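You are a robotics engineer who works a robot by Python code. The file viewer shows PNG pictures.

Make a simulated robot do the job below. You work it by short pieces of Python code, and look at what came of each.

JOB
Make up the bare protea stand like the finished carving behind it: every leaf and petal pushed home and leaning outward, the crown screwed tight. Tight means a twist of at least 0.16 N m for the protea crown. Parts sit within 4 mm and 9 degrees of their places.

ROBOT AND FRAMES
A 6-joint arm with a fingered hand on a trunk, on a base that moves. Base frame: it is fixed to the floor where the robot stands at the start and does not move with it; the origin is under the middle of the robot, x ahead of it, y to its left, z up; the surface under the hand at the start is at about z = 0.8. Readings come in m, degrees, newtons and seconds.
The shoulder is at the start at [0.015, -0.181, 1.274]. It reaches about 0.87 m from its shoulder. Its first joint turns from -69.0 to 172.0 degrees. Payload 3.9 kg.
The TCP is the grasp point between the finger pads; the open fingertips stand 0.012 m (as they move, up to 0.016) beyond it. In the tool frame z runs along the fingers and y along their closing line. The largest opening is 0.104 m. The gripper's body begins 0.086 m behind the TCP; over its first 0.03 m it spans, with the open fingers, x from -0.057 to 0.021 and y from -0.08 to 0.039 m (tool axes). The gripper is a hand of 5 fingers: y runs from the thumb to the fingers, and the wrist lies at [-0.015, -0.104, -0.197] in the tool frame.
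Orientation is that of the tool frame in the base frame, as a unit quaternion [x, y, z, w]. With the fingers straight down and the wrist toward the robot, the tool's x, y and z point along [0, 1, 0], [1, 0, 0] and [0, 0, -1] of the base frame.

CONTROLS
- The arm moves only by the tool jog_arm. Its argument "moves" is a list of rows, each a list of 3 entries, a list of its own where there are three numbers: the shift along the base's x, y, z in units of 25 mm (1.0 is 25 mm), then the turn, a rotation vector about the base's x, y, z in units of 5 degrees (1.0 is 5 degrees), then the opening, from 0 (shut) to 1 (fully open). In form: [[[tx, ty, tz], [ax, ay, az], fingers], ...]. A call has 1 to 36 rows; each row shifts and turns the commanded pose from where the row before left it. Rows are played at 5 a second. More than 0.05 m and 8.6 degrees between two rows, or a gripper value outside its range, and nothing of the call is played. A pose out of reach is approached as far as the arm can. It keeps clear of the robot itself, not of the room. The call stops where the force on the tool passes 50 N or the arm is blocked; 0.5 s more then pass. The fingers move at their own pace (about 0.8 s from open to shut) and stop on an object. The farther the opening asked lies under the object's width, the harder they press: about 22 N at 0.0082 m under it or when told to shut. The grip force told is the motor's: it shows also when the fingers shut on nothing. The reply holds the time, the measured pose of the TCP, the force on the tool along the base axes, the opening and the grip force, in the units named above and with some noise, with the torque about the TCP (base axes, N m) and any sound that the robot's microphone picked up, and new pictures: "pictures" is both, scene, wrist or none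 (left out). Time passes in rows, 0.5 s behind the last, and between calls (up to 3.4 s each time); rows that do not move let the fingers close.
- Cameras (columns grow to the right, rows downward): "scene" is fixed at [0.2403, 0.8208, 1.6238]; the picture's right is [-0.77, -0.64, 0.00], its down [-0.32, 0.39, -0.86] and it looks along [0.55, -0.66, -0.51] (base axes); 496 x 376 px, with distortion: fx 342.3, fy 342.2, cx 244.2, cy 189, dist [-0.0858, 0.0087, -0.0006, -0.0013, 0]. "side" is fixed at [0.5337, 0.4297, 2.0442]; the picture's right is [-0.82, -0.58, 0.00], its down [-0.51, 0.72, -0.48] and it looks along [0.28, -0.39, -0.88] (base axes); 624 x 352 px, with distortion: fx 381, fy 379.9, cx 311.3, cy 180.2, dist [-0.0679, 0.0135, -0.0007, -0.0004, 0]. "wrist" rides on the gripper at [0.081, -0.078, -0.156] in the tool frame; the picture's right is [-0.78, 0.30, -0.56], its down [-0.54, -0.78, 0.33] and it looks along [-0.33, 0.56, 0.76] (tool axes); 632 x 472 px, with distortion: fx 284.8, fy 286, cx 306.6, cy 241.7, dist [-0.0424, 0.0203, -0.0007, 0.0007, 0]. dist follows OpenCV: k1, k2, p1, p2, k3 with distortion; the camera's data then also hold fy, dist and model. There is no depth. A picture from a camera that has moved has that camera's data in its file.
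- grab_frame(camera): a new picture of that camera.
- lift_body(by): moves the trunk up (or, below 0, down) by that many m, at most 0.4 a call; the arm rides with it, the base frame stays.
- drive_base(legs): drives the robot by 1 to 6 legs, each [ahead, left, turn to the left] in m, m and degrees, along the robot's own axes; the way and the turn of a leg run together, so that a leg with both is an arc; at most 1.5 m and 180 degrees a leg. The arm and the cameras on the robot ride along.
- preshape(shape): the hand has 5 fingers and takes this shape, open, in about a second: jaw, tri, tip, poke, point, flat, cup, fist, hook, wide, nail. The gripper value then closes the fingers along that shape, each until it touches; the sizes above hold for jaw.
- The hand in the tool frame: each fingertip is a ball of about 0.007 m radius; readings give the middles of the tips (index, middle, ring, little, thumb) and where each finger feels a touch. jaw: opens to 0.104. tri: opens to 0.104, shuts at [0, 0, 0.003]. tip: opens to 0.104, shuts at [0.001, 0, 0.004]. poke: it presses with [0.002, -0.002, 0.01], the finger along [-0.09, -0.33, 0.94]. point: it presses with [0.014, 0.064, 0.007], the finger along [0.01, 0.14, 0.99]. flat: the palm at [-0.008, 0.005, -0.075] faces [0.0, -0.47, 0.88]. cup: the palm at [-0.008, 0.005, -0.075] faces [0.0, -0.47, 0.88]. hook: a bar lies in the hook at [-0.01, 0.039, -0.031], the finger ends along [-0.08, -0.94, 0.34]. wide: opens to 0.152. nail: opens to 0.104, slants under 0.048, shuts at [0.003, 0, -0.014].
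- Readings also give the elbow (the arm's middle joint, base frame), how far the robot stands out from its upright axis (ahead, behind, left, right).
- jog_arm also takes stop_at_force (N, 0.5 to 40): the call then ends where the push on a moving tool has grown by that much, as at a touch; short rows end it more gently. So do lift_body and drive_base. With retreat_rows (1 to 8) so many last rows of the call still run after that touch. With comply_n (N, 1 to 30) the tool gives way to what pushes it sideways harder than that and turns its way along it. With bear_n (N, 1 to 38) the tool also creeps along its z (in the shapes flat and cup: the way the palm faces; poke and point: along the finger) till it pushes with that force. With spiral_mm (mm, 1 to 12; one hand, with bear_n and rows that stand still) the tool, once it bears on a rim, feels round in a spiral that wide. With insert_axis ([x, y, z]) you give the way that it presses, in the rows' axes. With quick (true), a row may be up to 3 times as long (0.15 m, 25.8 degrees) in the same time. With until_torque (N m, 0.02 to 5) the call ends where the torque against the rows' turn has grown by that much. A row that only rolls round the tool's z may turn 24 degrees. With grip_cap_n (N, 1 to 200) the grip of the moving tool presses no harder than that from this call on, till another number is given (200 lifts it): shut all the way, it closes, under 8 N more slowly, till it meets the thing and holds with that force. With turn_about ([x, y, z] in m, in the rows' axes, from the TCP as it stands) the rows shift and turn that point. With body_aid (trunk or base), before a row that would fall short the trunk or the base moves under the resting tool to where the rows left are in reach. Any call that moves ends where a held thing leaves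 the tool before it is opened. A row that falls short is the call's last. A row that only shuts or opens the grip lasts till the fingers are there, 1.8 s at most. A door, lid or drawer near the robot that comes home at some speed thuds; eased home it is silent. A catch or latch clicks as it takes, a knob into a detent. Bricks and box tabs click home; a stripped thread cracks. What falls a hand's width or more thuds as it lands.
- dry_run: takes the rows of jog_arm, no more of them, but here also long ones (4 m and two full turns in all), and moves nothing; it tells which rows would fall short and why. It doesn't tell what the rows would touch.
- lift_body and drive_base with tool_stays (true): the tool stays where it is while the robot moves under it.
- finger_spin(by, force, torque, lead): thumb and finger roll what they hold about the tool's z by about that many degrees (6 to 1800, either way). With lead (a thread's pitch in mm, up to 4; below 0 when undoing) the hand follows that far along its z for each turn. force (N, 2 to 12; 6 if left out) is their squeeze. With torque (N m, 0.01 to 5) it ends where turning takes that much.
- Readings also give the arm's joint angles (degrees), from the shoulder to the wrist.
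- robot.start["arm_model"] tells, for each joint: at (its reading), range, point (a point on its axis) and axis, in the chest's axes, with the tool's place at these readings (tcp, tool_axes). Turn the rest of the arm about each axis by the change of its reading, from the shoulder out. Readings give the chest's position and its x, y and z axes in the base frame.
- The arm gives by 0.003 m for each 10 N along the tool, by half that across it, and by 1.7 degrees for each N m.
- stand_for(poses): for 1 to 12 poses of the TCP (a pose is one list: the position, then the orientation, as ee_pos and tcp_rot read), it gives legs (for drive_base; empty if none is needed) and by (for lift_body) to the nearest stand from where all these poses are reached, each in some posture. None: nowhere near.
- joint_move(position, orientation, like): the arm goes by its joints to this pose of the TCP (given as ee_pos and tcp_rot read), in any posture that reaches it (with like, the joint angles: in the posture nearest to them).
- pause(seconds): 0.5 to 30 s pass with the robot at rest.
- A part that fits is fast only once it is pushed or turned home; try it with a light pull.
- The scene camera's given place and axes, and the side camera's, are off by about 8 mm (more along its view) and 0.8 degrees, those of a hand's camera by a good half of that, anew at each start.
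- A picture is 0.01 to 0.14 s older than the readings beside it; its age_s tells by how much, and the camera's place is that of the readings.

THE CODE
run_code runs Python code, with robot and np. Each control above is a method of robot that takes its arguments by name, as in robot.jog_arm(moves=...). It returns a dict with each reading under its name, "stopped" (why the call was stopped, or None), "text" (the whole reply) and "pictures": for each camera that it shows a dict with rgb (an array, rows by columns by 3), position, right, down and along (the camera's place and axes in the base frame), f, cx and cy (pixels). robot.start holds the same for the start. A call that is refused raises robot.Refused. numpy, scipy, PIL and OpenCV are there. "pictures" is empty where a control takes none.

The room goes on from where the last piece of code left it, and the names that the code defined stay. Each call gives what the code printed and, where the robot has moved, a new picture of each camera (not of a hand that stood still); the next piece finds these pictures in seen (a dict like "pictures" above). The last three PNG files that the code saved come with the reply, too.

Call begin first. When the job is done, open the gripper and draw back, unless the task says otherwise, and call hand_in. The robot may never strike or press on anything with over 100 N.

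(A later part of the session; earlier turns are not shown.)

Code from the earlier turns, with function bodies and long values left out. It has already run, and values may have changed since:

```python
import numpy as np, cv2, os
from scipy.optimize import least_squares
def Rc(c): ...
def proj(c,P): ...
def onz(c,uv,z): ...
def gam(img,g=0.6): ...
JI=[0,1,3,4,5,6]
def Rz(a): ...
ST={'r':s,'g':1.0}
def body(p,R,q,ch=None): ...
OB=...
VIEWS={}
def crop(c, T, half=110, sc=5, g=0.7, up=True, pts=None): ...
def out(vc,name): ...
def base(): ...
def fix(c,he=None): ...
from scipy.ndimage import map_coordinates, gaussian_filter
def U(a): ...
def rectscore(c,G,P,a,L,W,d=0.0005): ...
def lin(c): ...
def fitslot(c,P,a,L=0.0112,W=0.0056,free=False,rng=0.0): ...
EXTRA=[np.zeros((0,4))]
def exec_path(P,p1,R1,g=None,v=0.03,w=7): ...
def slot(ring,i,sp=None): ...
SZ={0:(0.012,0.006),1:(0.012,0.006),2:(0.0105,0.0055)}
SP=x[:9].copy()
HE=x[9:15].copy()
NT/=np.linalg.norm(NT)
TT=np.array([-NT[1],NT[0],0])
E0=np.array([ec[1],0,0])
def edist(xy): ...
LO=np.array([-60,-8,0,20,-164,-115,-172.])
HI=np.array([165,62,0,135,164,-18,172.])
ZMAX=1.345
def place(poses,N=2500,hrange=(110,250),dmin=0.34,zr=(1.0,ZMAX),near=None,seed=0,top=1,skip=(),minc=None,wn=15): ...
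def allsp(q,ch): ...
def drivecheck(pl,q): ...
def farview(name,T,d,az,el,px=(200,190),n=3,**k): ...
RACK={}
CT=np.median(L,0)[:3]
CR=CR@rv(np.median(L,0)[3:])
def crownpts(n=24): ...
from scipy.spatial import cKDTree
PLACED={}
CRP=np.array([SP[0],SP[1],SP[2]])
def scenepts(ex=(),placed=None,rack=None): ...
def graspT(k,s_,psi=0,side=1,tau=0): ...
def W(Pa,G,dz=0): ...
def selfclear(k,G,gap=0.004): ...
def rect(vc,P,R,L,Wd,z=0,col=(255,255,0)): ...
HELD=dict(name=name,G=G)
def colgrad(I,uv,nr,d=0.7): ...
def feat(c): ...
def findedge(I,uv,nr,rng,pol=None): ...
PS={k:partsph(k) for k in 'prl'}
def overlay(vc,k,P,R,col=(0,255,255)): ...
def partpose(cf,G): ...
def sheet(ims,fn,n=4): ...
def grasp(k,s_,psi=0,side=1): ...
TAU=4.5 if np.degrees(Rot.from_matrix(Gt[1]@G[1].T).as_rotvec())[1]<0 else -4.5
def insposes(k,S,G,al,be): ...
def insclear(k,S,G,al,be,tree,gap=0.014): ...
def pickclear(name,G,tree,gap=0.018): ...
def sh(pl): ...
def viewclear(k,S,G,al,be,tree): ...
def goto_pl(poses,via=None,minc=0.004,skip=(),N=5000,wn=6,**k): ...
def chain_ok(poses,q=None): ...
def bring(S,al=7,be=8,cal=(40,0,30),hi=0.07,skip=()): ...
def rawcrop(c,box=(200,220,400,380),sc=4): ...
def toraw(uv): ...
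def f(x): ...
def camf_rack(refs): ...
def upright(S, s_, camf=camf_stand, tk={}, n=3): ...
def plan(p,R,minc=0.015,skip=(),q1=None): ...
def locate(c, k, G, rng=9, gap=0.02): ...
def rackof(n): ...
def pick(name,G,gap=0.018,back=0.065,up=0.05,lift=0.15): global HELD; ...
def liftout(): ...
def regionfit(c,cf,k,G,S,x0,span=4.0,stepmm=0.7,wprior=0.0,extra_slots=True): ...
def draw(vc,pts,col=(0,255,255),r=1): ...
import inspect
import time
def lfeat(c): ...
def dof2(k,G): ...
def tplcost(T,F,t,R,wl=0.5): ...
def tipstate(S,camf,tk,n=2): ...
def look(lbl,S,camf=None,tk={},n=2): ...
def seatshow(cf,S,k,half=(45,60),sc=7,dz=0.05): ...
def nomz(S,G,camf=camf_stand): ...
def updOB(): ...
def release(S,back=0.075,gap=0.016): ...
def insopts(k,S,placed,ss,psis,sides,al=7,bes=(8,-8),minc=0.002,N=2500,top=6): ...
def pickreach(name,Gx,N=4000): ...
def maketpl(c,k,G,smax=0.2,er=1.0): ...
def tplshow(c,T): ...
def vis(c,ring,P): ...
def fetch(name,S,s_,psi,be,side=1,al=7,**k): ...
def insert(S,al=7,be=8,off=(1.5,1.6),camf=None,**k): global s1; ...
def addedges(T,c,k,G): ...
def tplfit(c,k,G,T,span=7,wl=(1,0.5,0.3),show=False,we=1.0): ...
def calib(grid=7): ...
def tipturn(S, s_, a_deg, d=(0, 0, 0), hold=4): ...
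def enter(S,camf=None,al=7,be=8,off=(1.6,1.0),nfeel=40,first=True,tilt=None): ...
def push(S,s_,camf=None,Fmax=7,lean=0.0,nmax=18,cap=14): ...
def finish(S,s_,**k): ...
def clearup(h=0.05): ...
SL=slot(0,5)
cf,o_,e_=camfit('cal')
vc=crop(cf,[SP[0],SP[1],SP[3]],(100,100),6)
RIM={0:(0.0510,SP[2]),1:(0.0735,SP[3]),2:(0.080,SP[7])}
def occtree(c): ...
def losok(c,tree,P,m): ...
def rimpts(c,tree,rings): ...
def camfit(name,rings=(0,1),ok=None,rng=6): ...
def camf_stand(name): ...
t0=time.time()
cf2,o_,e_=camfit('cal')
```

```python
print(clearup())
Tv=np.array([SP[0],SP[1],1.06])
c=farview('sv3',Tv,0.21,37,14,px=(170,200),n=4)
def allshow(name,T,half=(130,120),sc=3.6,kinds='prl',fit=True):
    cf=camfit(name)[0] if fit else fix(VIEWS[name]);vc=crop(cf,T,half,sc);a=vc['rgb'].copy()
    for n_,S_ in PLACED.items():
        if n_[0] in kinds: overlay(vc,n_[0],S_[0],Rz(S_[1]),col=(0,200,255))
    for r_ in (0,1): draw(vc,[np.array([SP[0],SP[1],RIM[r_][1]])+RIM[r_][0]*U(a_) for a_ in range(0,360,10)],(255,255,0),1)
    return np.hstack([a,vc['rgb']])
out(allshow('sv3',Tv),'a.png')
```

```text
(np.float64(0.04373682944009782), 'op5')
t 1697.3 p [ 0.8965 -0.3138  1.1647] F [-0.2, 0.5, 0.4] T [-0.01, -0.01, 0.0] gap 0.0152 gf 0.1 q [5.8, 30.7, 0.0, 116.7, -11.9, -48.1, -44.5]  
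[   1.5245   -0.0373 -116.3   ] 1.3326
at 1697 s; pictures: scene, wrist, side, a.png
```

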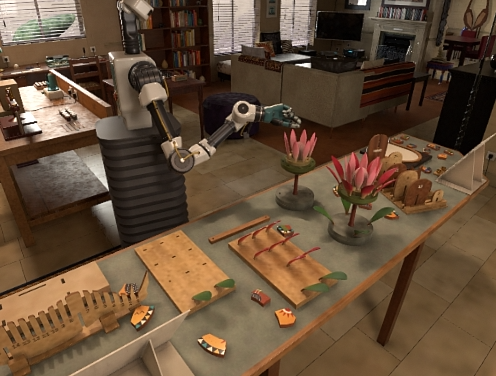

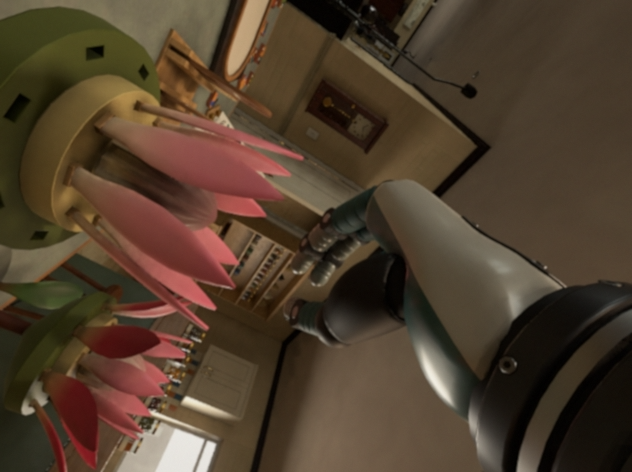

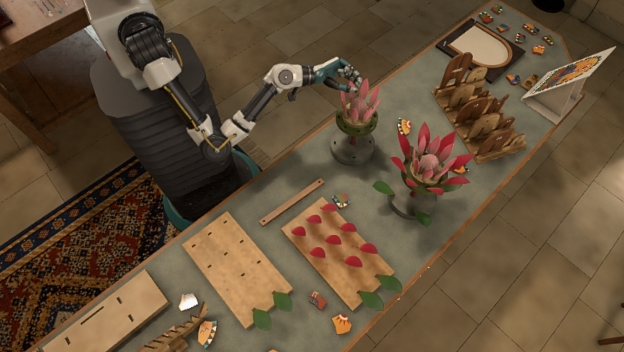

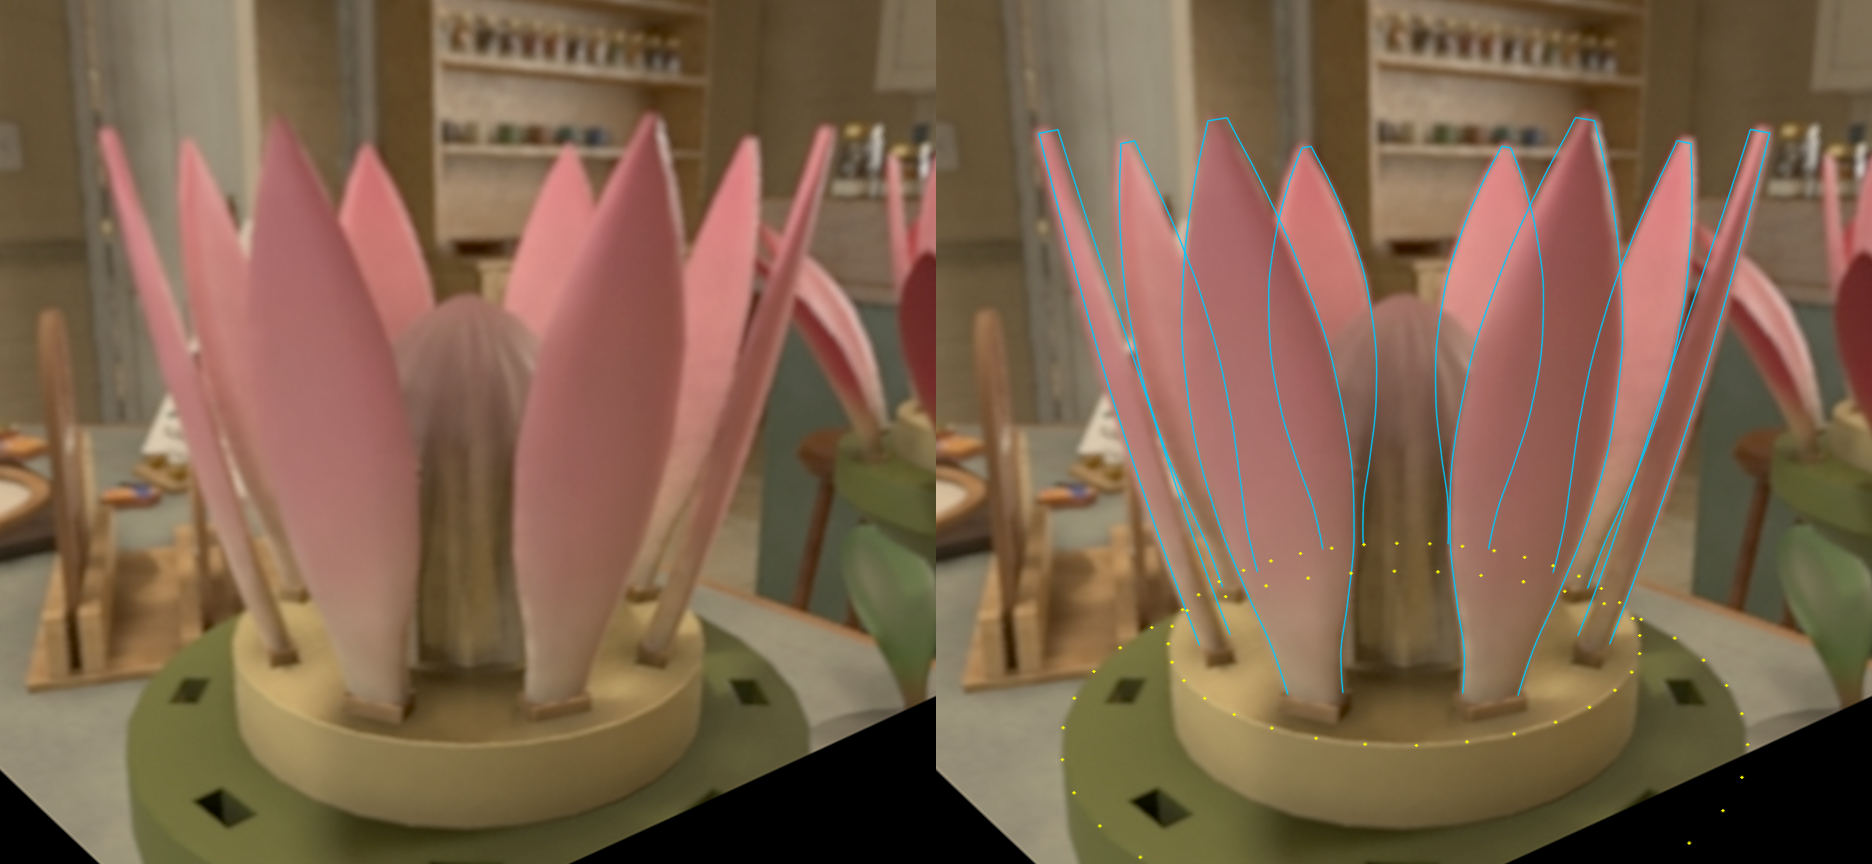

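```python
print({n_:(np.round(v[0],3).tolist(),v[1]) for n_,v in RACK.items()})
def plot3(extra_pts=None,cen=(0.76,-0.2),sc=1100,N=900):
    im=np.full((N,N*2,3),255,np.uint8);P=scenepts()
    for Q,col in [(P,(90,90,90))]+(extra_pts or []):
        for q in Q:
            r_=1 if len(q)<4 else max(1,int(q[3]*sc))
            cv2.circle(im,(int(N/2+(q[0]-cen[0])*sc),int(N/2-(q[1]-cen[1])*sc)),r_,col,-1 if r_==1 else 1)
            cv2.circle(im,(int(N*1.5+(q[0]-cen[0])*sc),int(N-100-(q[2]-0.8)*sc)),r_,col,-1 if r_==1 else 1)
    return im
out(plot3([(np.vstack([PS['l']@Rz(slot(2,i)[1]).T+slot(2,i)[0] for i in range(4)]),(0,160,0))]),'a.png')
PSI=(-120,-90,-60,-30,0,30,60,90,120)
for n_ in ('l0','l1','l2','l3'):
    tR=cKDTree(scenepts([n_],placed={}))
    for sd in (1,-1): print(n_,sd,[round(pickclear(n_,graspT('l',0.5,ps_,sd,TAU),tR)*1000) for ps_ in PSI])
tS=cKDTree(scenepts(rack={}))
for i in range(4):
    for sd in (1,-1): print('slot',i,sd,[round(insclear('l',slot(2,i),graspT('l',0.5,ps_,sd,TAU),5,5,tS)*1000) for ps_ in PSI])
for sd in (1,-1): print('self',sd,[round(selfclear('l',graspT('l',0.5,ps_,sd,TAU))*1000) for ps_ in PSI])
```

```text
{'r0': ([0.831, -0.048, 0.822], 165.8), 'r1': ([0.848, 0.016, 0.822], 165.8), 'r2': ([0.864, 0.08, 0.822], 165.8), 'r3': ([0.74, -0.025, 0.822], 165.8), 'r4': ([0.756, 0.039, 0.822], 165.8), 'r5': ([0.772, 0.103, 0.822], 165.8), 'r6': ([0.648, -0.002, 0.822], 165.8), 'r7': ([0.664, 0.062, 0.822], 165.8), 'l0': ([0.79, 0.283, 0.822], 167.9), 'l1': ([0.806, 0.361, 0.822], 167.9), 'l2': ([0.548, 0.051, 0.822], 165.8), 'l3': ([0.567, 0.129, 0.822], 165.8)}
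l0 1 [-41, -20, 14, 32, 11, -12, -17, -19, -28]
l0 -1 [-181, -101, -60, -17, 33, 11, -37, -99, -165]
l1 1 [-19, -19, -14, 9, 36, 32, 22, -2, -28]
l1 -1 [-181, -101, -41, -9, 14, 20, -37, -99, -165]
l2 1 [-18, -31, 5, 30, 11, -13, -16, -18, -28]
l2 -1 [-181, -101, -35, 13, 33, 11, -37, -99, -165]
l3 1 [-35, -18, -15, 10, 35, 30, 21, -1, -50]
l3 -1 [-181, -101, -35, -9, 14, 20, -37, -99, -165]
slot 0 1 [-57, -13, 17, 21, 22, 23, 22, 8, -15]
slot 0 -1 [-156, -81, -17, 17, 22, 21, -19, -80, -140]
slot 1 1 [2, -14, -60, -37, -13, 23, 22, 8, -15]
slot 1 -1 [-156, -81, -55, -40, -19, 16, -22, -80, -140]
slot 2 1 [2, 12, 17, 21, 12, -47, -53, -22, -15]
slot 2 -1 [-156, -81, -17, 17, 22, -15, -53, -80, -140]
slot 3 1 [2, 12, 17, 21, 22, 23, 22, 8, -48]
slot 3 -1 [-156, -81, -17, 17, 22, 21, -19, -80, -140]
self 1 [9, 5, -7, -7, -4, 6, 9, 10, 2]
self -1 [5, 10, 9, 6, -3, -6, -3, 7, 10]
at 1697 s; pictures: a.png
```

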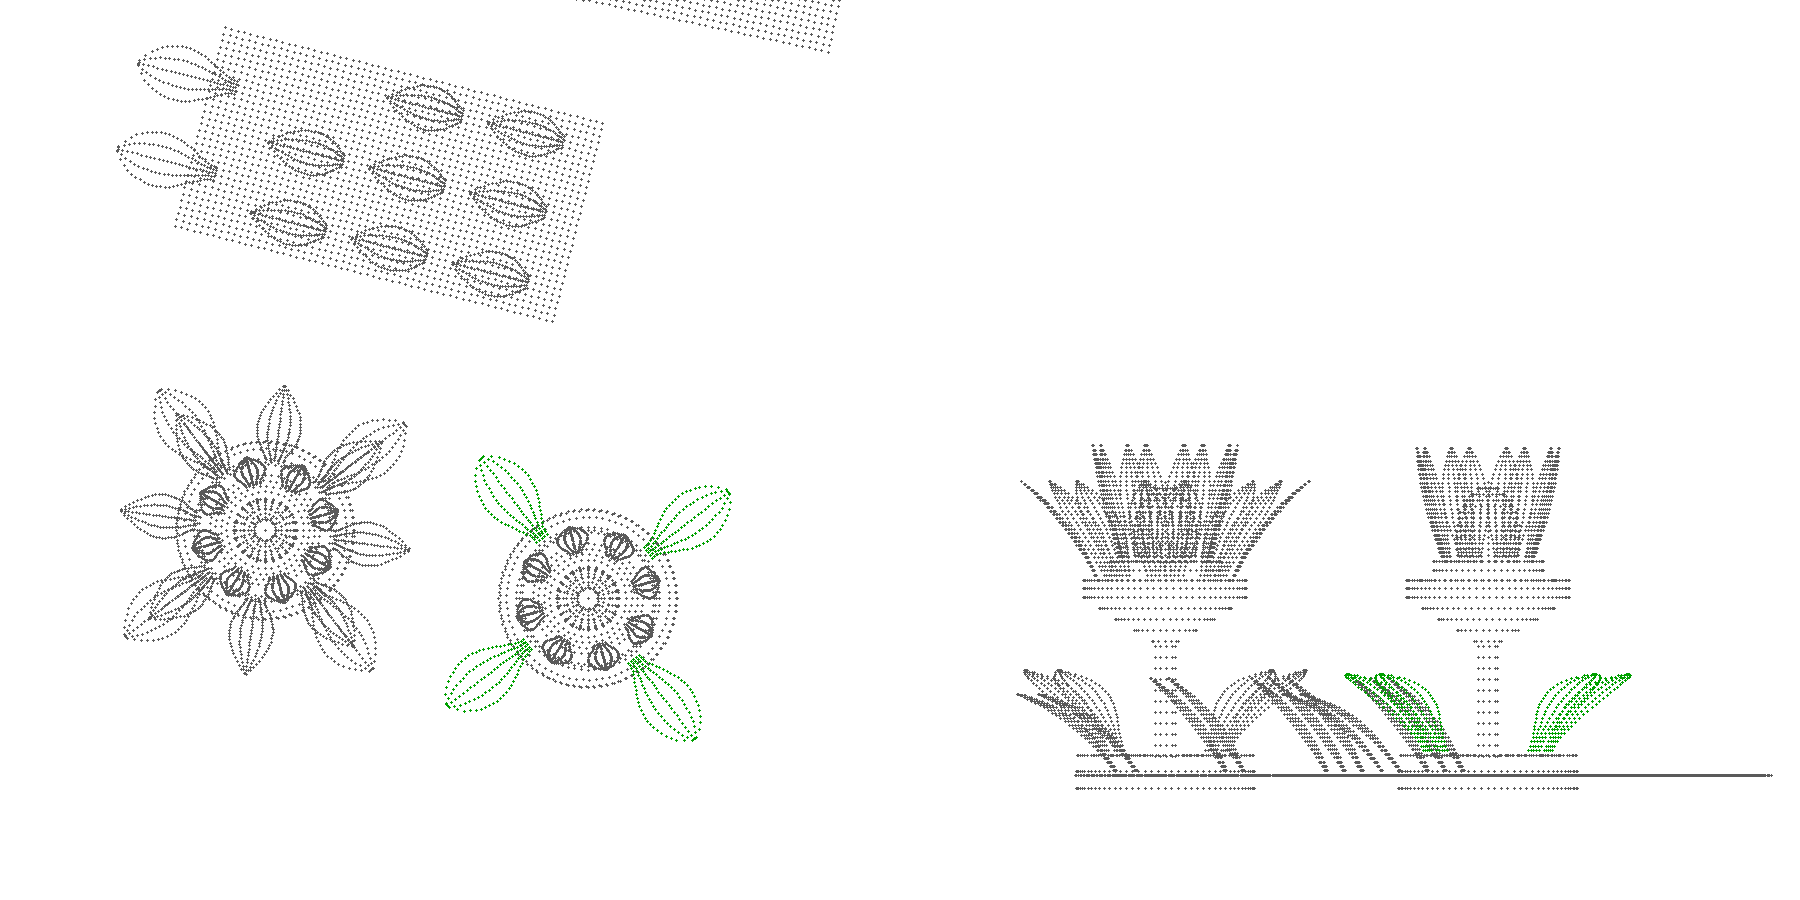

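```python
def reach(poses,N=3000,**k):
    pl=place(poses,N=N,hrange=(90,280),wn=1,**k);return -1 if pl is None else round(pl['S'])
def pickposes(name,Gx):
    p,R=W(RACK[name],Gx);return [(p-0.06*R[:,2],R),(p,R),(p+[0,0,0.04],R)]
PSI=(-90,-75,-60,-45,-30,0,30,45,60,75,90,105)
t0=time.time();print(PSI)
for s_ in (0.5,0.62):
    print('self',s_,[round(selfclear('l',graspT('l',s_,ps_,1,TAU))*1000) for ps_ in PSI])
for n_ in ('l0','l1','l2','l3'):
    print(n_,[reach(pickposes(n_,graspT('l',0.55,ps_,1,TAU))) for ps_ in PSI])
for i in range(4):
    print('slot',i,[reach(insposes('l',slot(2,i),graspT('l',0.55,ps_,1,TAU),5,5)) for ps_ in PSI])
print(time.time()-t0)
```

```text
(-90, -75, -60, -45, -30, 0, 30, 45, 60, 75, 90, 105)
self 0.5 [5, -1, -7, -9, -7, -4, 6, 9, 9, 10, 10, 9]
self 0.62 [8, 4, -1, -4, -8, 2, 8, 8, 9, 10, 9, 4]
l0 [-1, -1, -1, -1, -1, -1, -1, -1, -1, -1, -1, -1]
l1 [-1, -1, -1, -1, -1, -1, -1, -1, -1, -1, -1, -1]
l2 [-1, -1, -1, -1, -1, -1, -1, -1, -1, -1, -1, -1]
l3 [-1, -1, -1, -1, -1, -1, -1, -1, -1, -1, -1, -1]
slot 0 [10, 11, 15, 11, 13, 16, 19, 22, 22, 22, 22, 22]
slot 1 [-1, -1, -1, -1, -1, 11, 22, 22, 22, 22, 22, 22]
slot 2 [22, 22, 22, 22, 19, -1, -1, -1, -1, -1, -1, -1]
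slot 3 [22, 22, 22, 22, 22, 18, 9, 4, -1, -1, -1, -1]
13.741379737854004
at 1697 s; pictures: none, as the robot has not moved
```

```python
RSK=('rackA','rackA2','rackB','rackB2')
for n_ in ('l0','l1','l2','l3'):
    print(n_,[reach(pickposes(n_,graspT('l',0.55,ps_,1,TAU)),skip=tuple(OB)) for ps_ in PSI])
print(E0,NT,TT,ZMAX,LO,HI,JI)
cs=seen['side'];print([np.round(onz(cs,np.array(u_,float),0.80),3) for u_ in [(372,325),(440,255),(500,185),(150,305),(300,150)]])
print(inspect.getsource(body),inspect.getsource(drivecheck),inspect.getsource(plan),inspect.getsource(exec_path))
out(cv2.resize(cs['rgb'],None,fx=2.5,fy=2.5,interpolation=cv2.INTER_CUBIC),'a.png')
```

```text
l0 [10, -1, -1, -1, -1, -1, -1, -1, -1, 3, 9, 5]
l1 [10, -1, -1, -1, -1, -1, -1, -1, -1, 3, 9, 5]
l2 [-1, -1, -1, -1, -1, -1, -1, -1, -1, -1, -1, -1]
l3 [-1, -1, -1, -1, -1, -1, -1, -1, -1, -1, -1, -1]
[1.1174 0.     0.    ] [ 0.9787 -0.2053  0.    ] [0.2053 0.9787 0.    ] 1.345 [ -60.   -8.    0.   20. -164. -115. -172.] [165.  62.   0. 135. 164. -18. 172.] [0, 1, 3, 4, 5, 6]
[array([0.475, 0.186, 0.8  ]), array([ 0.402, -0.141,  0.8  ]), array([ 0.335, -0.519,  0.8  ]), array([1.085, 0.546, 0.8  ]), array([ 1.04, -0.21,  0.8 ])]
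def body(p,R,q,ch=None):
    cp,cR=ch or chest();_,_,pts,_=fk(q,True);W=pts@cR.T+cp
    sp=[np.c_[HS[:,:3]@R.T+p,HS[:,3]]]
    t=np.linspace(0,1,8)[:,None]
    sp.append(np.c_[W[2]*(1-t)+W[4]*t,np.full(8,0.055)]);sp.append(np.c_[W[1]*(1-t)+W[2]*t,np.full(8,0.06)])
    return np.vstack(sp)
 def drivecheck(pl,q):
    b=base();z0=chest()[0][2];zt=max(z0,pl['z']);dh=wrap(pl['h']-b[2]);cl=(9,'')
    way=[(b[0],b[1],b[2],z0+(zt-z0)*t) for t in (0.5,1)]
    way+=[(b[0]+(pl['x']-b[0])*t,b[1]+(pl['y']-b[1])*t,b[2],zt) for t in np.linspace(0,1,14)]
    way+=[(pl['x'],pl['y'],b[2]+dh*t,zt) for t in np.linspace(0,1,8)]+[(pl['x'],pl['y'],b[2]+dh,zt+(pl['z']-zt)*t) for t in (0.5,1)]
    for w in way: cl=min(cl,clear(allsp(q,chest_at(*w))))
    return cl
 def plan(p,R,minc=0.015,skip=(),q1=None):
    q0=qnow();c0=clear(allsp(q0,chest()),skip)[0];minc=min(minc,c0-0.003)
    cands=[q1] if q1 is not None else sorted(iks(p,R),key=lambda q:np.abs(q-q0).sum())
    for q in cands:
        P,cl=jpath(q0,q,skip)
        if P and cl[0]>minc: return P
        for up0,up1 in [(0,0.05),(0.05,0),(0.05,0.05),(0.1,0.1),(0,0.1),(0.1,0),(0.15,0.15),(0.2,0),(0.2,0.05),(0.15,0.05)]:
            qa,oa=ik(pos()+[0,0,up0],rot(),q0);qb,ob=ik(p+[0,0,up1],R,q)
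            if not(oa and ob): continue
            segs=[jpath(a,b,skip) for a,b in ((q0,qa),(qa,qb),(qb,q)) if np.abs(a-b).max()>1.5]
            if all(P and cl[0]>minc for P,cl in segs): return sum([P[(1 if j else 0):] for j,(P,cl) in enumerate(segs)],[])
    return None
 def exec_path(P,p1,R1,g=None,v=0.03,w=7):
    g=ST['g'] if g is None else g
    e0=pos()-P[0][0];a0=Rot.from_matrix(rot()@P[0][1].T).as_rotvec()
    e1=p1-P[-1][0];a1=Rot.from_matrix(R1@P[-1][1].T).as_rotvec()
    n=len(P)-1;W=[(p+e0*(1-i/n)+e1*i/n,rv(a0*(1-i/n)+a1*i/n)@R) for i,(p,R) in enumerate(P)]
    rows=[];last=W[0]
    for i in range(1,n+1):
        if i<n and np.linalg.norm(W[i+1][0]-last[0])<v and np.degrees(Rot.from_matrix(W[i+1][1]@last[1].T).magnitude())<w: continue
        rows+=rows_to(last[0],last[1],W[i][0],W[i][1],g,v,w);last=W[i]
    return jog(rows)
at 1697 s; pictures: a.png
```

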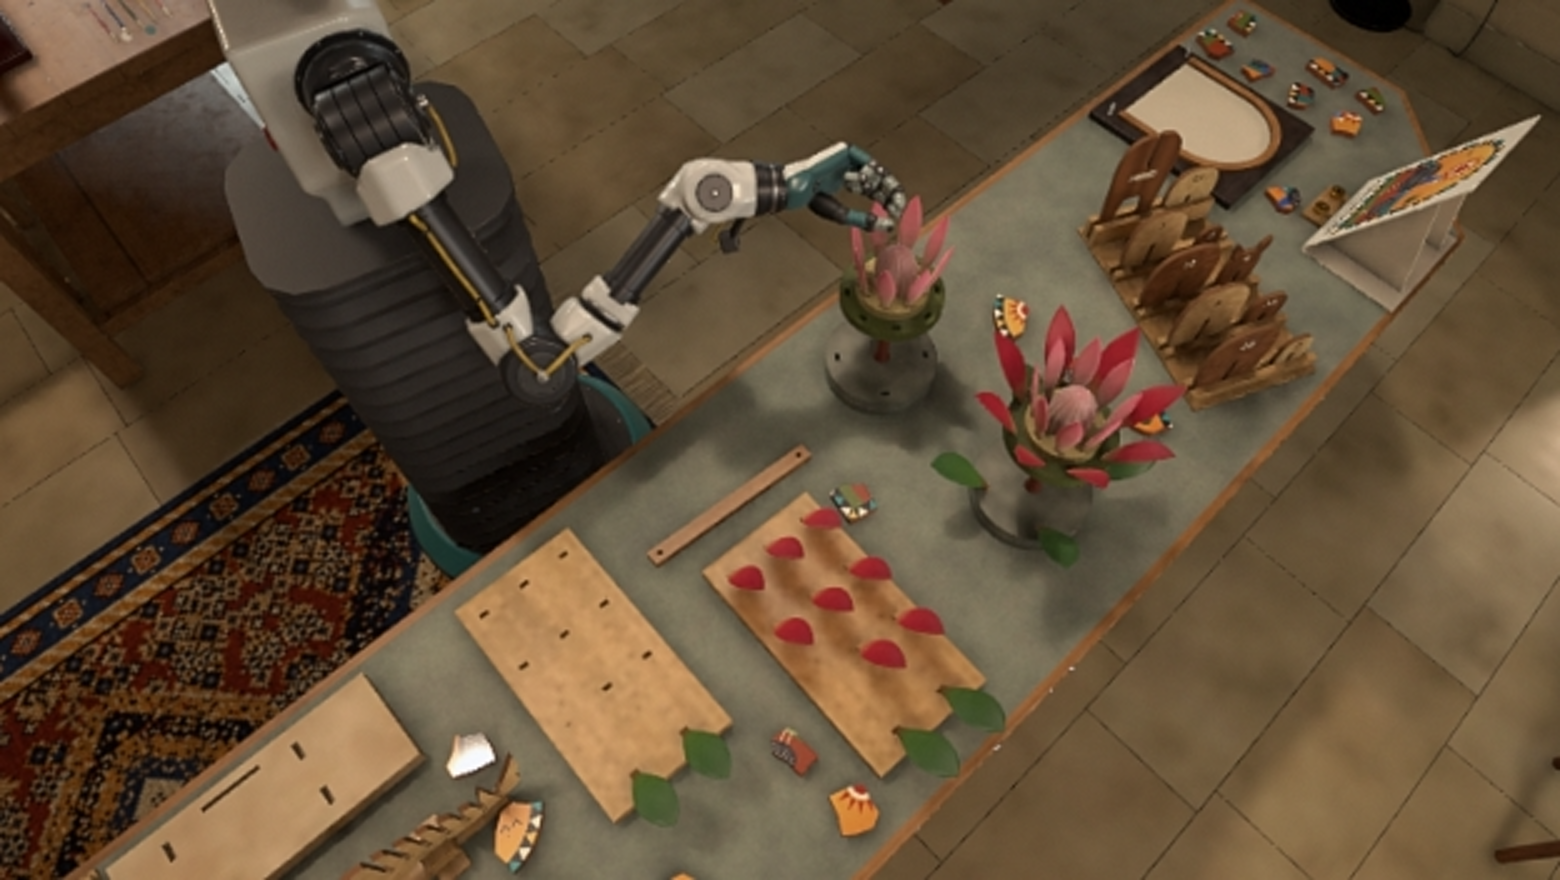

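```python
fe=np.array([onz(cs,np.array(u_,float)/2.5,0.80) for u_ in [(380,657),(700,403),(1000,172)]]);ne=np.array([onz(cs,np.array(u_,float)/2.5,0.80) for u_ in [(872,872),(1102,640),(1332,392)]])
print(np.round(fe,3),[round(float((p_-E0)@NT),3) for p_ in fe]);print(np.round(ne,3),[round(float((p_-E0)@NT),3) for p_ in ne])
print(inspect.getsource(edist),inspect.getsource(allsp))
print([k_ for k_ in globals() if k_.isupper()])
print({k_:v for k_,v in ST['r'].items() if 'stand' in k_ or 'trunk' in k_})
for nm in ('m1','nav1','nav2','nav3','nav4','s0'):
    r_=VIEWS[nm].get('r',{});print(nm,np.round(VIEWS[nm]['position'],2),{k_:v for k_,v in r_.items() if 'base' in k_})
sheet([VIEWS[nm]['rgb'] for nm in ('nav1','nav2','nav3','nav4')],'a.png',2)
```

```text
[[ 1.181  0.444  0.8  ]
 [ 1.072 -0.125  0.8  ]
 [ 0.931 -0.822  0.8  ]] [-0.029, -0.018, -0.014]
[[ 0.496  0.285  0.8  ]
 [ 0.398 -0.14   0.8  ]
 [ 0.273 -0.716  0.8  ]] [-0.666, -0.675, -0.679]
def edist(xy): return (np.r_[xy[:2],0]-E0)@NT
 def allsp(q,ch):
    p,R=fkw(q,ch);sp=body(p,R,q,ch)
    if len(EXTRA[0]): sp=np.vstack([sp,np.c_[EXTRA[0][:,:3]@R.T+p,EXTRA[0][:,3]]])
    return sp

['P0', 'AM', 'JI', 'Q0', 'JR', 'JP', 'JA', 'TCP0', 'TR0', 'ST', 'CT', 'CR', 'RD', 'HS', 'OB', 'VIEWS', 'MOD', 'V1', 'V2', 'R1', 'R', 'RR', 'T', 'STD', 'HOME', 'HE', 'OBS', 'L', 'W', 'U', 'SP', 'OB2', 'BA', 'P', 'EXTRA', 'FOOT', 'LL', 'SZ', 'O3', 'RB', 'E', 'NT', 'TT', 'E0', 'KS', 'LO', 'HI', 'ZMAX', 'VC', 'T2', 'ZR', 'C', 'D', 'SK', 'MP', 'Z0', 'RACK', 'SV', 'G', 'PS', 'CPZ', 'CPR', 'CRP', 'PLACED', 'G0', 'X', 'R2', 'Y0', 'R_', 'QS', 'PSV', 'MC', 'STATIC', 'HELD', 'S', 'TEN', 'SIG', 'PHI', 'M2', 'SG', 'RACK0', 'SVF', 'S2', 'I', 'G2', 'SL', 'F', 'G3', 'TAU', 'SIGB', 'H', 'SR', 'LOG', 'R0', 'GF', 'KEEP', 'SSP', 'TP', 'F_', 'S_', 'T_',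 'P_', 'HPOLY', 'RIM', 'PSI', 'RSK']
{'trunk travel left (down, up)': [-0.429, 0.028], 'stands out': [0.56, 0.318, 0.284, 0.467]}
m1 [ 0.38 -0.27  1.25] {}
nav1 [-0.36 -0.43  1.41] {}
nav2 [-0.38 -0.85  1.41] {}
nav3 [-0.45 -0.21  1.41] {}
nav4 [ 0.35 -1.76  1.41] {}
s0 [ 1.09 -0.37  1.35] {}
at 1697 s; pictures: a.png
```

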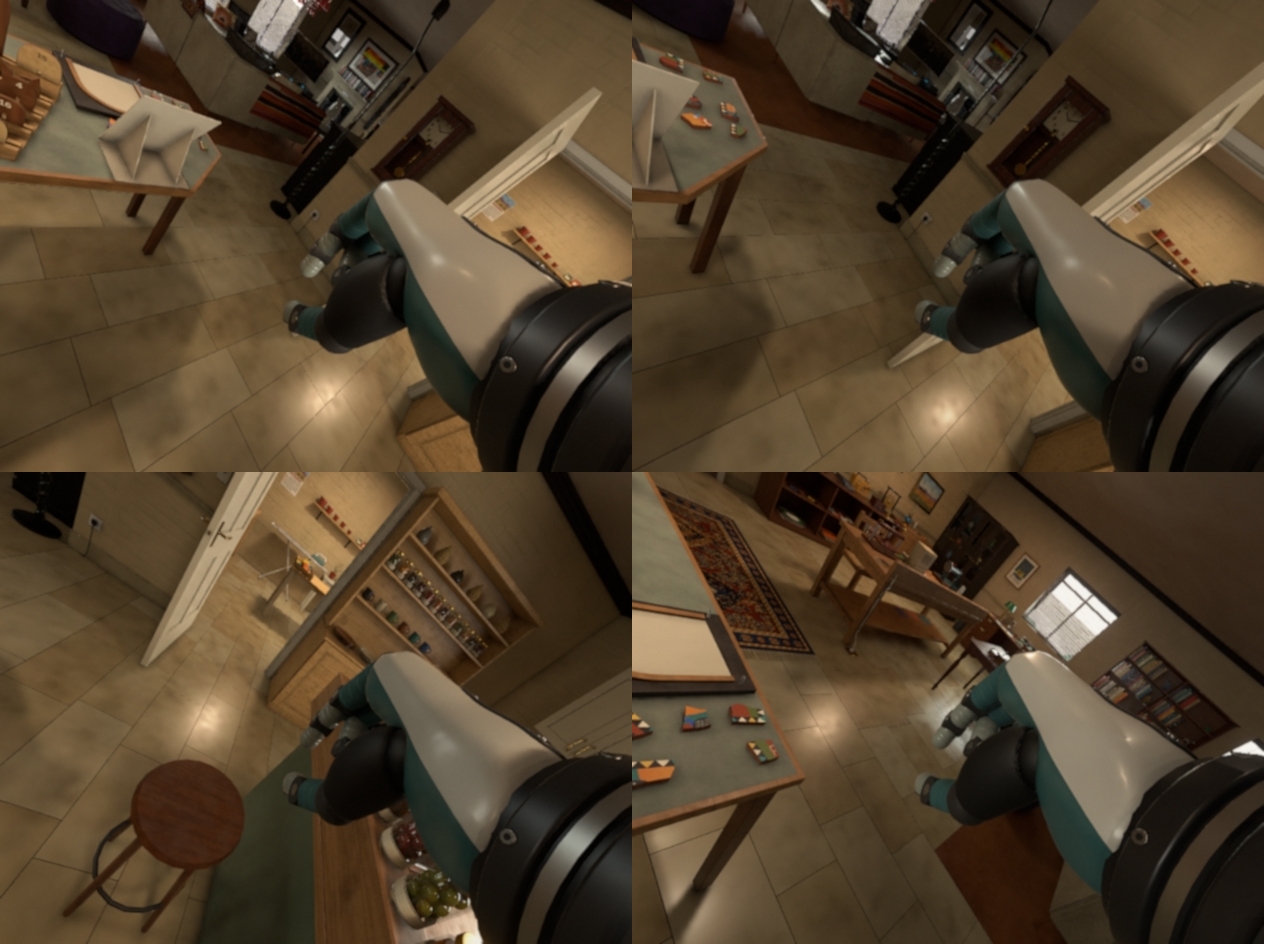

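```python
def floormap(names,z=0.0,xr=(-1.4,2.2),yr=(-3.0,1.0),sc=230):
    xs=np.arange(xr[0],xr[1],1/sc);ys=np.arange(yr[1],yr[0],-1/sc);Xg,Yg=np.meshgrid(xs,ys);Pg=np.c_[Xg.ravel(),Yg.ravel(),np.full(Xg.size,z)];ims=[]
    for nm in names:
        c=fix(VIEWS[nm]);d=Pg-c['position'];fr=(d@c['along'])/np.linalg.norm(d,axis=1)>0.45;uv=np.full((len(Pg),2),-9.);uv[fr]=proj(c,Pg[fr]);m=uv.reshape(*Xg.shape,2).astype(np.float32)
        im=gam(cv2.remap(c['rgb'],m[...,0],m[...,1],cv2.INTER_LINEAR),0.65).copy()
        for x_ in np.arange(-1,2.3,0.5): u=int((x_-xr[0])*sc);cv2.line(im,(u,0),(u,im.shape[0]),(0,255,255),1);cv2.putText(im,f'{x_:.1f}',(u+2,12),0,0.45,(255,255,0),1)
        for y_ in np.arange(-2.5,1,0.5): v=int((yr[1]-y_)*sc);cv2.line(im,(0,v),(im.shape[1],v),(0,255,255),1);cv2.putText(im,f'{y_:.1f}',(2,v-2),0,0.45,(255,255,0),1)
        ims.append(im)
    return ims
sheet(floormap(['nav2','nav3']),'a.png',2);sheet(floormap(['nav1','nav4'],z=0.8),'b.png',2)
for nm in ('nav1','nav2','nav3','nav4','s0'): print(nm,{k_:np.round(v,2).tolist() for k_,v in VIEWS[nm].get('r',{}).items() if k_ in ('chest','chest_pos','joints','q') or 'base' in k_.lower()},list(VIEWS[nm].get('r',{}))[:30] if nm=='s0' else '')
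```

```text
nav1 {} 
nav2 {} 
nav3 {} 
nav4 {} 
s0 {} ['stopped', 'text', 'time_s', 'ee_pos', 'tcp_rot', 'ft_force', 'torque', 'finger_gap', 'grasp_force', 'shape', 'fingertips', 'joint angles', 'elbow', 'trunk travel left (down, up)', 'robot x, y, heading', 'stands out', 'chest position', 'chest axes', 'stops so far']
at 1697 s; pictures: a.png, b.png
```

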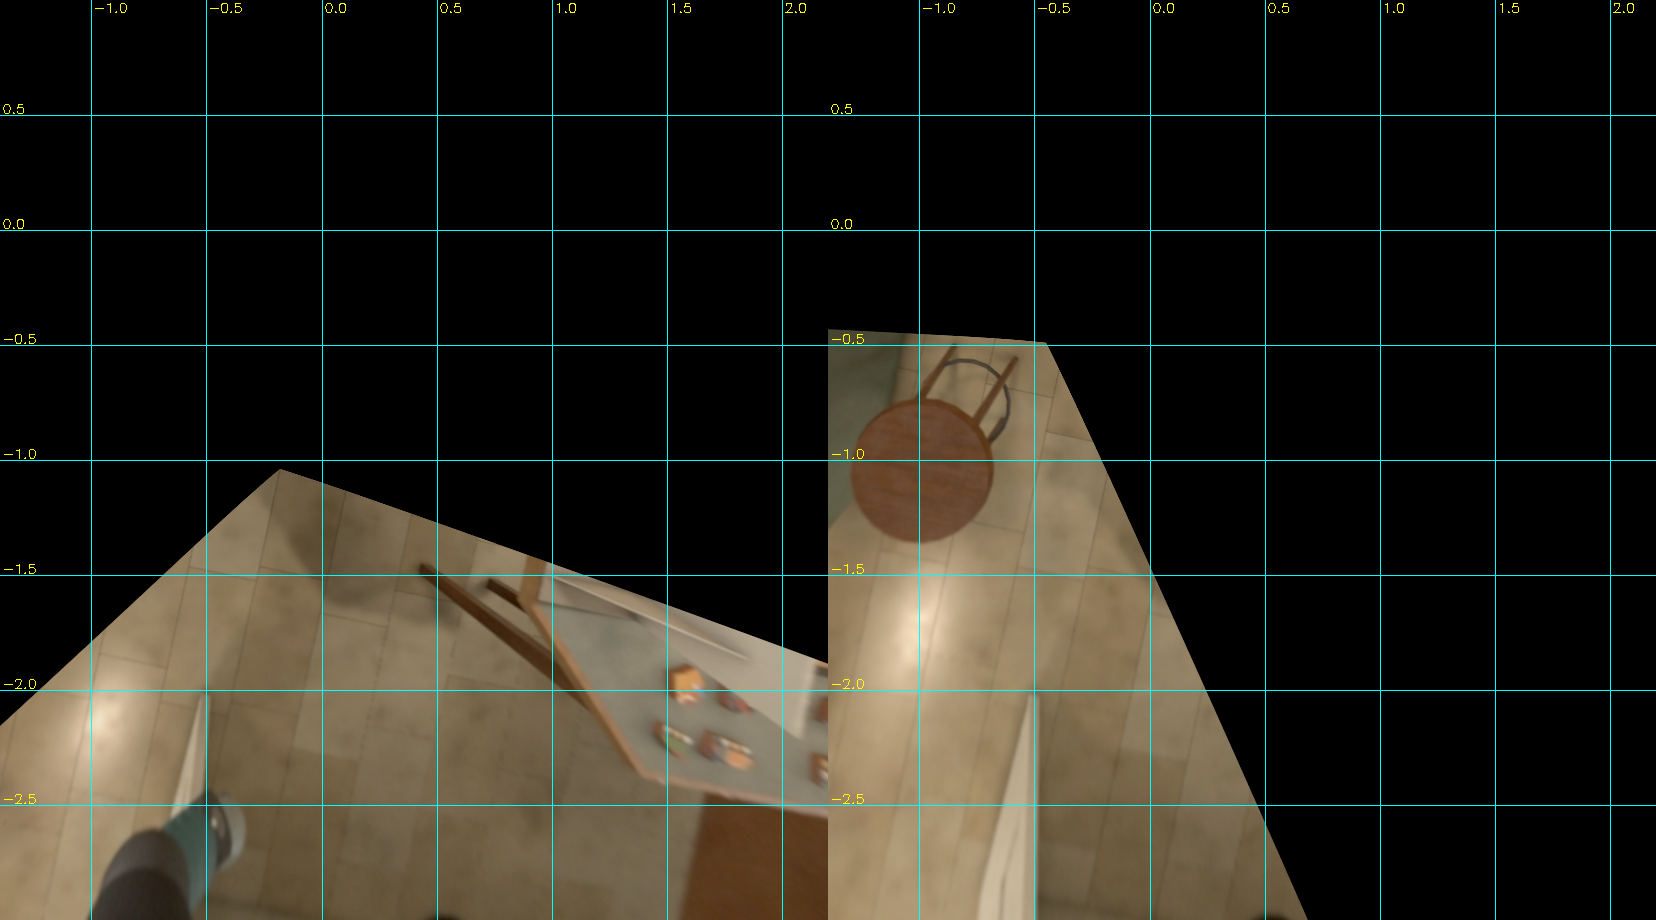

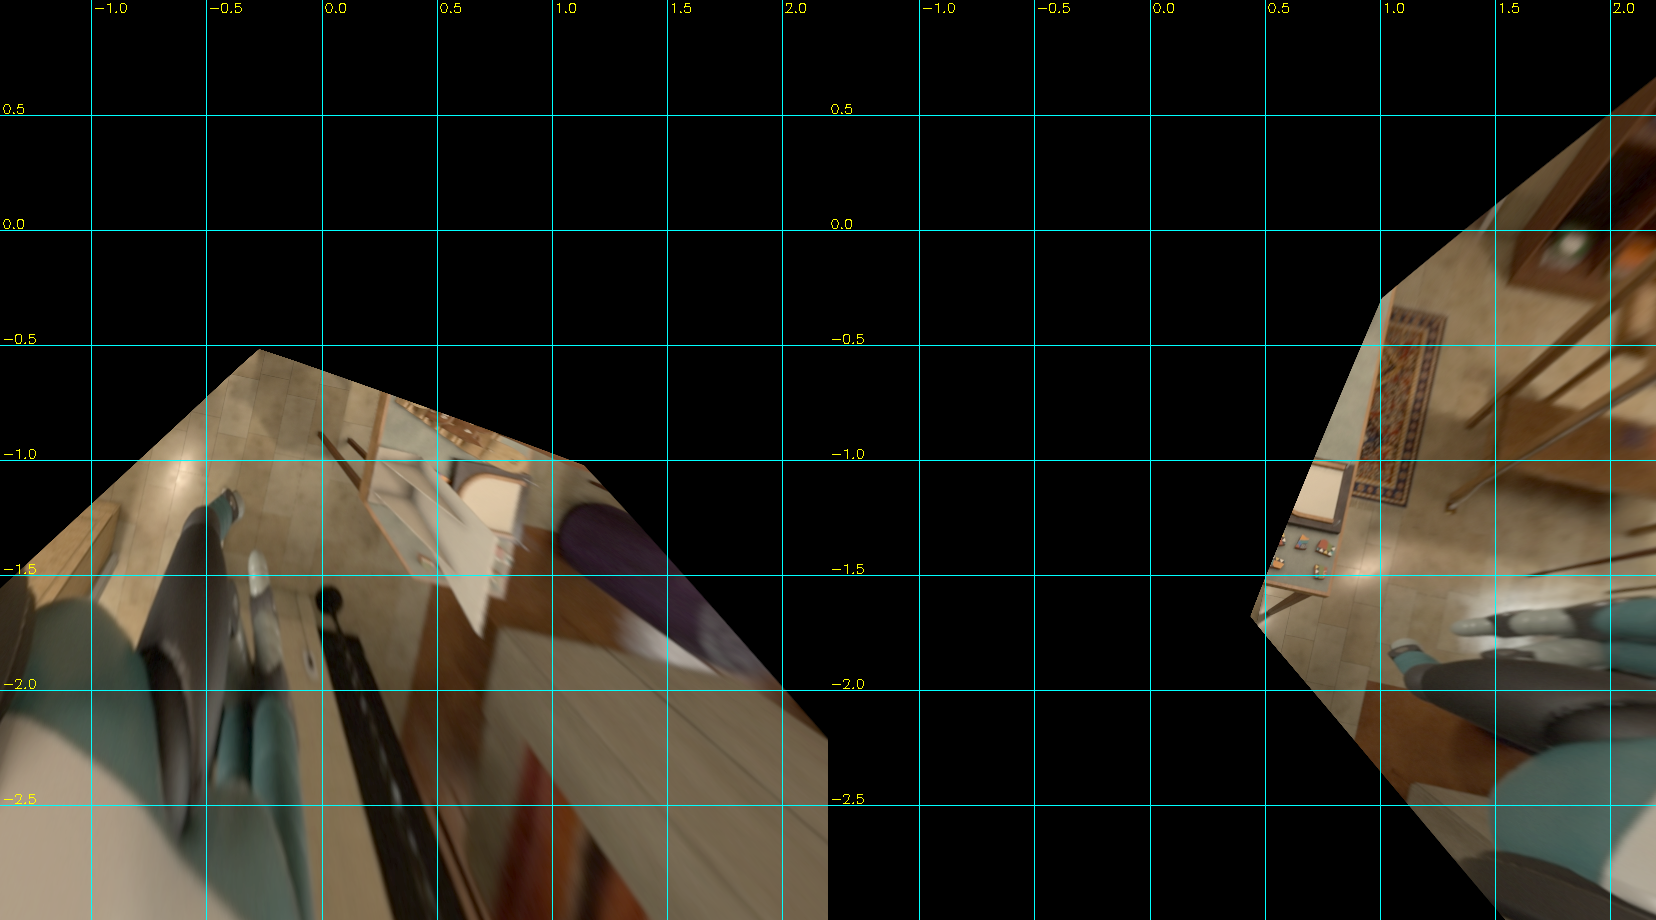

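```python
src=inspect.getsource(place).replace('d=rg.uniform(dmin,0.8,N)','d=rg.uniform(dmin,SIDE["dmax"],N)').replace('rg=np.random.default_rng(seed);','rg=np.random.default_rng(seed);hrange=SIDE["hr"];')
src=src.replace('m=N//3;H[:m]=b[2]%360 if hrange[0]<=b[2]%360<=hrange[1] else H[:m]','m=N//3;hb=(b[2]-hrange[0])%360+hrange[0];H[:m]=hb if hb<=hrange[1] else H[:m]')
src=src.replace('nb=b if near is None else near','nb=(b if edist(b)>0 else np.r_[pc[:2],(hrange[0]+hrange[1])/2]) if near is None else near')
exec(src)
NT0,E00=NT.copy(),E0.copy();SIDE={}
def setside(nm):
    global NT,E0
    if nm=='far': NT,E0=NT0.copy(),E00.copy();SIDE.update(nm=nm,dmax=0.8,hr=(90,280))
    else: NT,E0=-NT0,E00-0.675*NT0;SIDE.update(nm=nm,dmax=0.5,hr=(-90,100))
def updOB():
    for k_ in [k_ for k_ in OB if k_[0]=='o' or k_.startswith('rack')]: OB.pop(k_)
    for n_,(P,a) in {**RACK,**PLACED}.items():
        if n_[0]=='p': OB['o'+n_]=(*(P+0.013*U(a))[:2],0.02,P[2]+0.107)
        elif n_[0]=='r': OB['o'+n_]=(*(P+0.037*U(a))[:2],0.039,P[2]+0.093)
        else: OB['o'+n_]=(*(P+0.05*U(a))[:2],0.052,P[2]+0.076)
    OB.update(rackA=(0.78,0.025,0.16,0.825),rackA2=(0.63,0.065,0.15,0.825),rackB=(1.03,0.26,0.15,0.825),rackB2=(0.87,0.3,0.14,0.825))
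    for i in range(4): OB['ml%d'%i]=(*(np.array([0.592,-0.273,0])+0.12*U(37+90*i))[:2],0.05,0.917)
updOB()
PSI=(-90,-75,-60,-45,-30,-15,0,15,30,45,60,75,90);print(PSI);tS=cKDTree(scenepts(rack={}))
def fmt(c_,r_): return f'{c_:3d}/{r_:<2d}' if r_>=0 else f'{c_:3d}/- '
def table(k,names,slots,s_,PSI,al=5,be=5,side=1,tS=None,sides=('far','near')):
    Gs=[graspT(k,s_,ps_,side,TAU) for ps_ in PSI];print('s',s_,'   psi',*[f'{p_:6d}' for p_ in PSI]);print('self      ',*[f'{round(selfclear(k,g_)*1000):6d}' for g_ in Gs])
    for sd in sides:
        setside(sd)
        for n_ in names:
            tR=cKDTree(scenepts([n_],placed={}));cs_=[round(pickclear(n_,g_,tR)*1000) for g_ in Gs]
            print(f'{sd:4s} {n_}    ',*[fmt(c_,reach(pickposes(n_,g_)) if c_>-25 else -1) for c_,g_ in zip(cs_,Gs)])
        for r_,i in slots:
            cs_=[round(insclear(k,slot(r_,i),g_,al,be,tS)*1000) for g_ in Gs]
            print(f'{sd:4s} slot {i}',*[fmt(c_,reach(insposes(k,slot(r_,i),g_,al,be)) if c_>-5 else -1) for c_,g_ in zip(cs_,Gs)])
    setside('far' if (np.r_[base()[:2],0]-E00)@NT0>0 else 'near')
table('l',('l0','l1','l2','l3'),[(2,i) for i in range(4)],0.6,PSI,tS=tS)
```

```text
(-90, -75, -60, -45, -30, -15, 0, 15, 30, 45, 60, 75, 90)
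s 0.6    psi    -90    -75    -60    -45    -30    -15      0     15     30     45     60     75     90
self            8      3     -2     -7     -9     -4      1      6      8      8      9     10      9
far  l0     -15/-  -10/-   33/-   40/-   39/-   31/-   16/-    2/-  -10/-  -16/-  -16/-  -18/-  -17/- 
far  l1     -18/-  -17/-  -15/-   -3/-   17/-   34/-   37/-   38/-   39/-   40/-   33/-   19/-    7/- 
far  l2     -16/-   -3/-   13/-   38/-   39/-   31/-   16/-    2/-  -10/-  -15/-  -16/-  -17/-  -18/- 
far  l3     -17/-  -17/-  -15/-   -2/-   18/-   35/-   38/-   38/-   39/-   39/-   31/-   18/-    7/- 
far  slot 0  -1/11  21/14  25/14  27/13  28/12  29/18  29/17  29/18  29/20  28/22  27/22  26/22  18/22
far  slot 1  -7/-  -33/-  -50/-  -56/-  -46/-  -30/-  -29/-   -5/-   29/22  28/22  27/22  26/22  18/22
far  slot 2  16/22  21/22  25/22  26/22  28/18  29/7    3/-  -30/-  -56/-  -53/-  -55/-  -33/-  -29/- 
far  slot 3  16/22  21/22  25/22  26/22  28/22  29/19  29/19  30/17  29/11  28/7   27/-   26/-   18/- 
near l0     -15/-  -10/22  33/20  40/22  39/22  31/22  16/22   2/22 -10/-  -16/-  -16/-  -18/-  -17/- 
near l1     -18/-  -17/22 -15/20  -3/22  17/22  34/22  37/-   38/-   39/-   40/-   33/-   19/-    7/- 
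near l2     -16/-   -3/-   13/20  38/22  39/22  31/21  16/16   2/18 -10/22 -15/22 -16/22 -17/18 -18/11
near l3     -17/-  -17/20 -15/21  -2/22  18/22  35/21  38/17  38/18  39/22  39/22  31/22  18/18   7/11
near slot 0  -1/-   21/-   25/-   27/-   28/-   29/-   29/-   29/-   29/-   28/-   27/-   26/-   18/- 
near slot 1  -7/-  -33/-  -50/-  -56/-  -46/-  -30/-  -29/-   -5/-   29/-   28/-   27/-   26/-   18/- 
near slot 2  16/-   21/-   25/-   26/-   28/-   29/-    3/-  -30/-  -56/-  -53/-  -55/-  -33/-  -29/- 
near slot 3  16/-   21/-   25/-   26/-   28/-   29/-   29/-   30/-   29/-   28/-   27/-   26/-   18/-
at 1697 s; pictures: none, as the robot has not moved
```

```python
PSI=(-90,-75,-60,-45,-30,-15,0,15,30,45,60,75,90)
table('r',['r%d'%i for i in range(8)],[(1,i) for i in range(8)],0.62,PSI,al=3,be=4,tS=tS)
```

```text
s 0.62    psi    -90    -75    -60    -45    -30    -15      0     15     30     45     60     75     90
self           10     10      6     -1     -4      3      9      9      9      9      9     10     10
far  r0     -53/-   -9/-  -24/-  -36/-   -8/-   -1/3   13/2   -1/5   -8/17  -9/17 -16/22 -18/22 -17/22
far  r1     -29/-  -13/-  -10/-   -2/-   14/-   27/3   13/3   -1/7   -8/17  -9/18 -10/22 -13/22 -14/22
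far  r2     -17/22 -16/22 -10/19  -2/10  14/-   27/3   27/4   27/7   27/17  28/19  29/22  26/22   3/22
far  r3     -24/-  -56/-  -58/-  -47/-  -23/-  -22/-   13/-   -1/-   -8/-   -9/-  -16/11 -18/15 -38/- 
far  r4     -17/-  -24/-  -29/-  -16/-    4/-   27/-   13/-   -1/-   -8/-   -9/-  -10/10 -13/16 -14/13
far  r5     -17/-  -16/-  -10/-   -2/-   14/-   29/-   30/-   31/-   32/-   29/0    7/10  -1/18   1/13
far  r6     -58/-  -59/-  -49/-  -31/-  -25/-   20/-   13/-   -1/-   -8/-   -9/-  -10/-  -13/-  -38/- 
far  r7     -48/-  -46/-  -29/-   -2/-   14/-   29/-   30/-   31/-   32/-   34/-   30/-   17/-   -7/- 
far  slot 0   5/-    9/-   12/-   17/2   19/-   19/-   18/6   18/11  17/19  16/22  15/22  14/15  11/16
far  slot 1 -25/-  -22/-   -3/-   17/-   19/-   19/-   18/4   18/11  17/18  16/22  15/22  14/22  11/22
far  slot 2 -17/-  -17/-  -14/-   14/-   19/-   19/-   18/4   18/12  17/21  16/22  15/22  14/22  11/22
far  slot 3   5/22   9/22  12/22  16/13   6/9    0/4   -1/3   -6/-   -6/-    7/22  15/22  14/22  11/22
far  slot 4   5/22   9/22  12/22  17/22  19/14  19/7   18/2   18/4   17/7   13/7  -13/-  -17/-  -10/- 
far  slot 5   5/22   9/22  12/22  17/22  19/17  19/10  18/4   18/-   17/-   16/-   15/-   -4/-  -51/- 
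far  slot 6   5/22   9/21  12/22  17/22  19/18  19/10  18/2   18/-   17/-   16/-   15/-   14/-   11/- 
far  slot 7   5/15   9/19  12/22  17/18  19/10  19/6   18/6   18/6   17/7   16/2   15/9   14/13  11/13
near r0     -53/-   -9/-  -24/-  -36/-   -8/-   -1/0   13/15  -1/13  -8/7   -9/-  -16/-  -18/-  -17/- 
near r1     -29/-  -13/-  -10/-   -2/-   14/-   27/17  13/14  -1/13  -8/6   -9/-  -10/-  -13/-  -14/- 
near r2     -17/-  -16/-  -10/-   -2/-   14/11  27/17  27/13  27/12  27/7   28/-   29/-   26/-    3/- 
near r3     -24/-  -56/-  -58/-  -47/-  -23/-  -22/14  13/15  -1/12  -8/9   -9/8  -16/3  -18/-  -38/- 
near r4     -17/-  -24/-  -29/-  -16/-    4/9   27/19  13/14  -1/12  -8/10  -9/9  -10/4  -13/-  -14/- 
near r5     -17/-  -16/-  -10/-   -2/11  14/22  29/19  30/14  31/12  32/10  29/9    7/2   -1/-    1/- 
near r6     -58/-  -59/-  -49/-  -31/-  -25/-   20/20  13/14  -1/15  -8/14  -9/11 -10/8  -13/3  -38/- 
near r7     -48/-  -46/-  -29/-   -2/-   14/22  29/21  30/14  31/15  32/14  34/12  30/9   17/3   -7/- 
near slot 0   5/-    9/-   12/-   17/-   19/-   19/-   18/-   18/-   17/-   16/-   15/-   14/-   11/- 
near slot 1 -25/-  -22/-   -3/1   17/1   19/-   19/-   18/-   18/-   17/-   16/-   15/-   14/-   11/- 
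near slot 2 -17/-  -17/-  -14/-   14/8   19/6   19/-   18/-   18/-   17/-   16/-   15/-   14/-   11/- 
near slot 3   5/-    9/-   12/-   16/-    6/3    0/2   -1/1   -6/-   -6/-    7/-   15/-   14/-   11/- 
near slot 4   5/-    9/-   12/-   17/-   19/-   19/-   18/2   18/9   17/7   13/1  -13/-  -17/-  -10/- 
near slot 5   5/-    9/-   12/-   17/-   19/-   19/-   18/-   18/-   17/3   16/8   15/-   -4/-  -51/- 
near slot 6   5/-    9/-   12/-   17/-   19/-   19/-   18/-   18/-   17/-   16/-   15/-   14/3   11/- 
near slot 7   5/-    9/-   12/-   17/-   19/-   19/-   18/-   18/-   17/-   16/-   15/-   14/-   11/-
at 1697 s; pictures: none, as the robot has not moved
```

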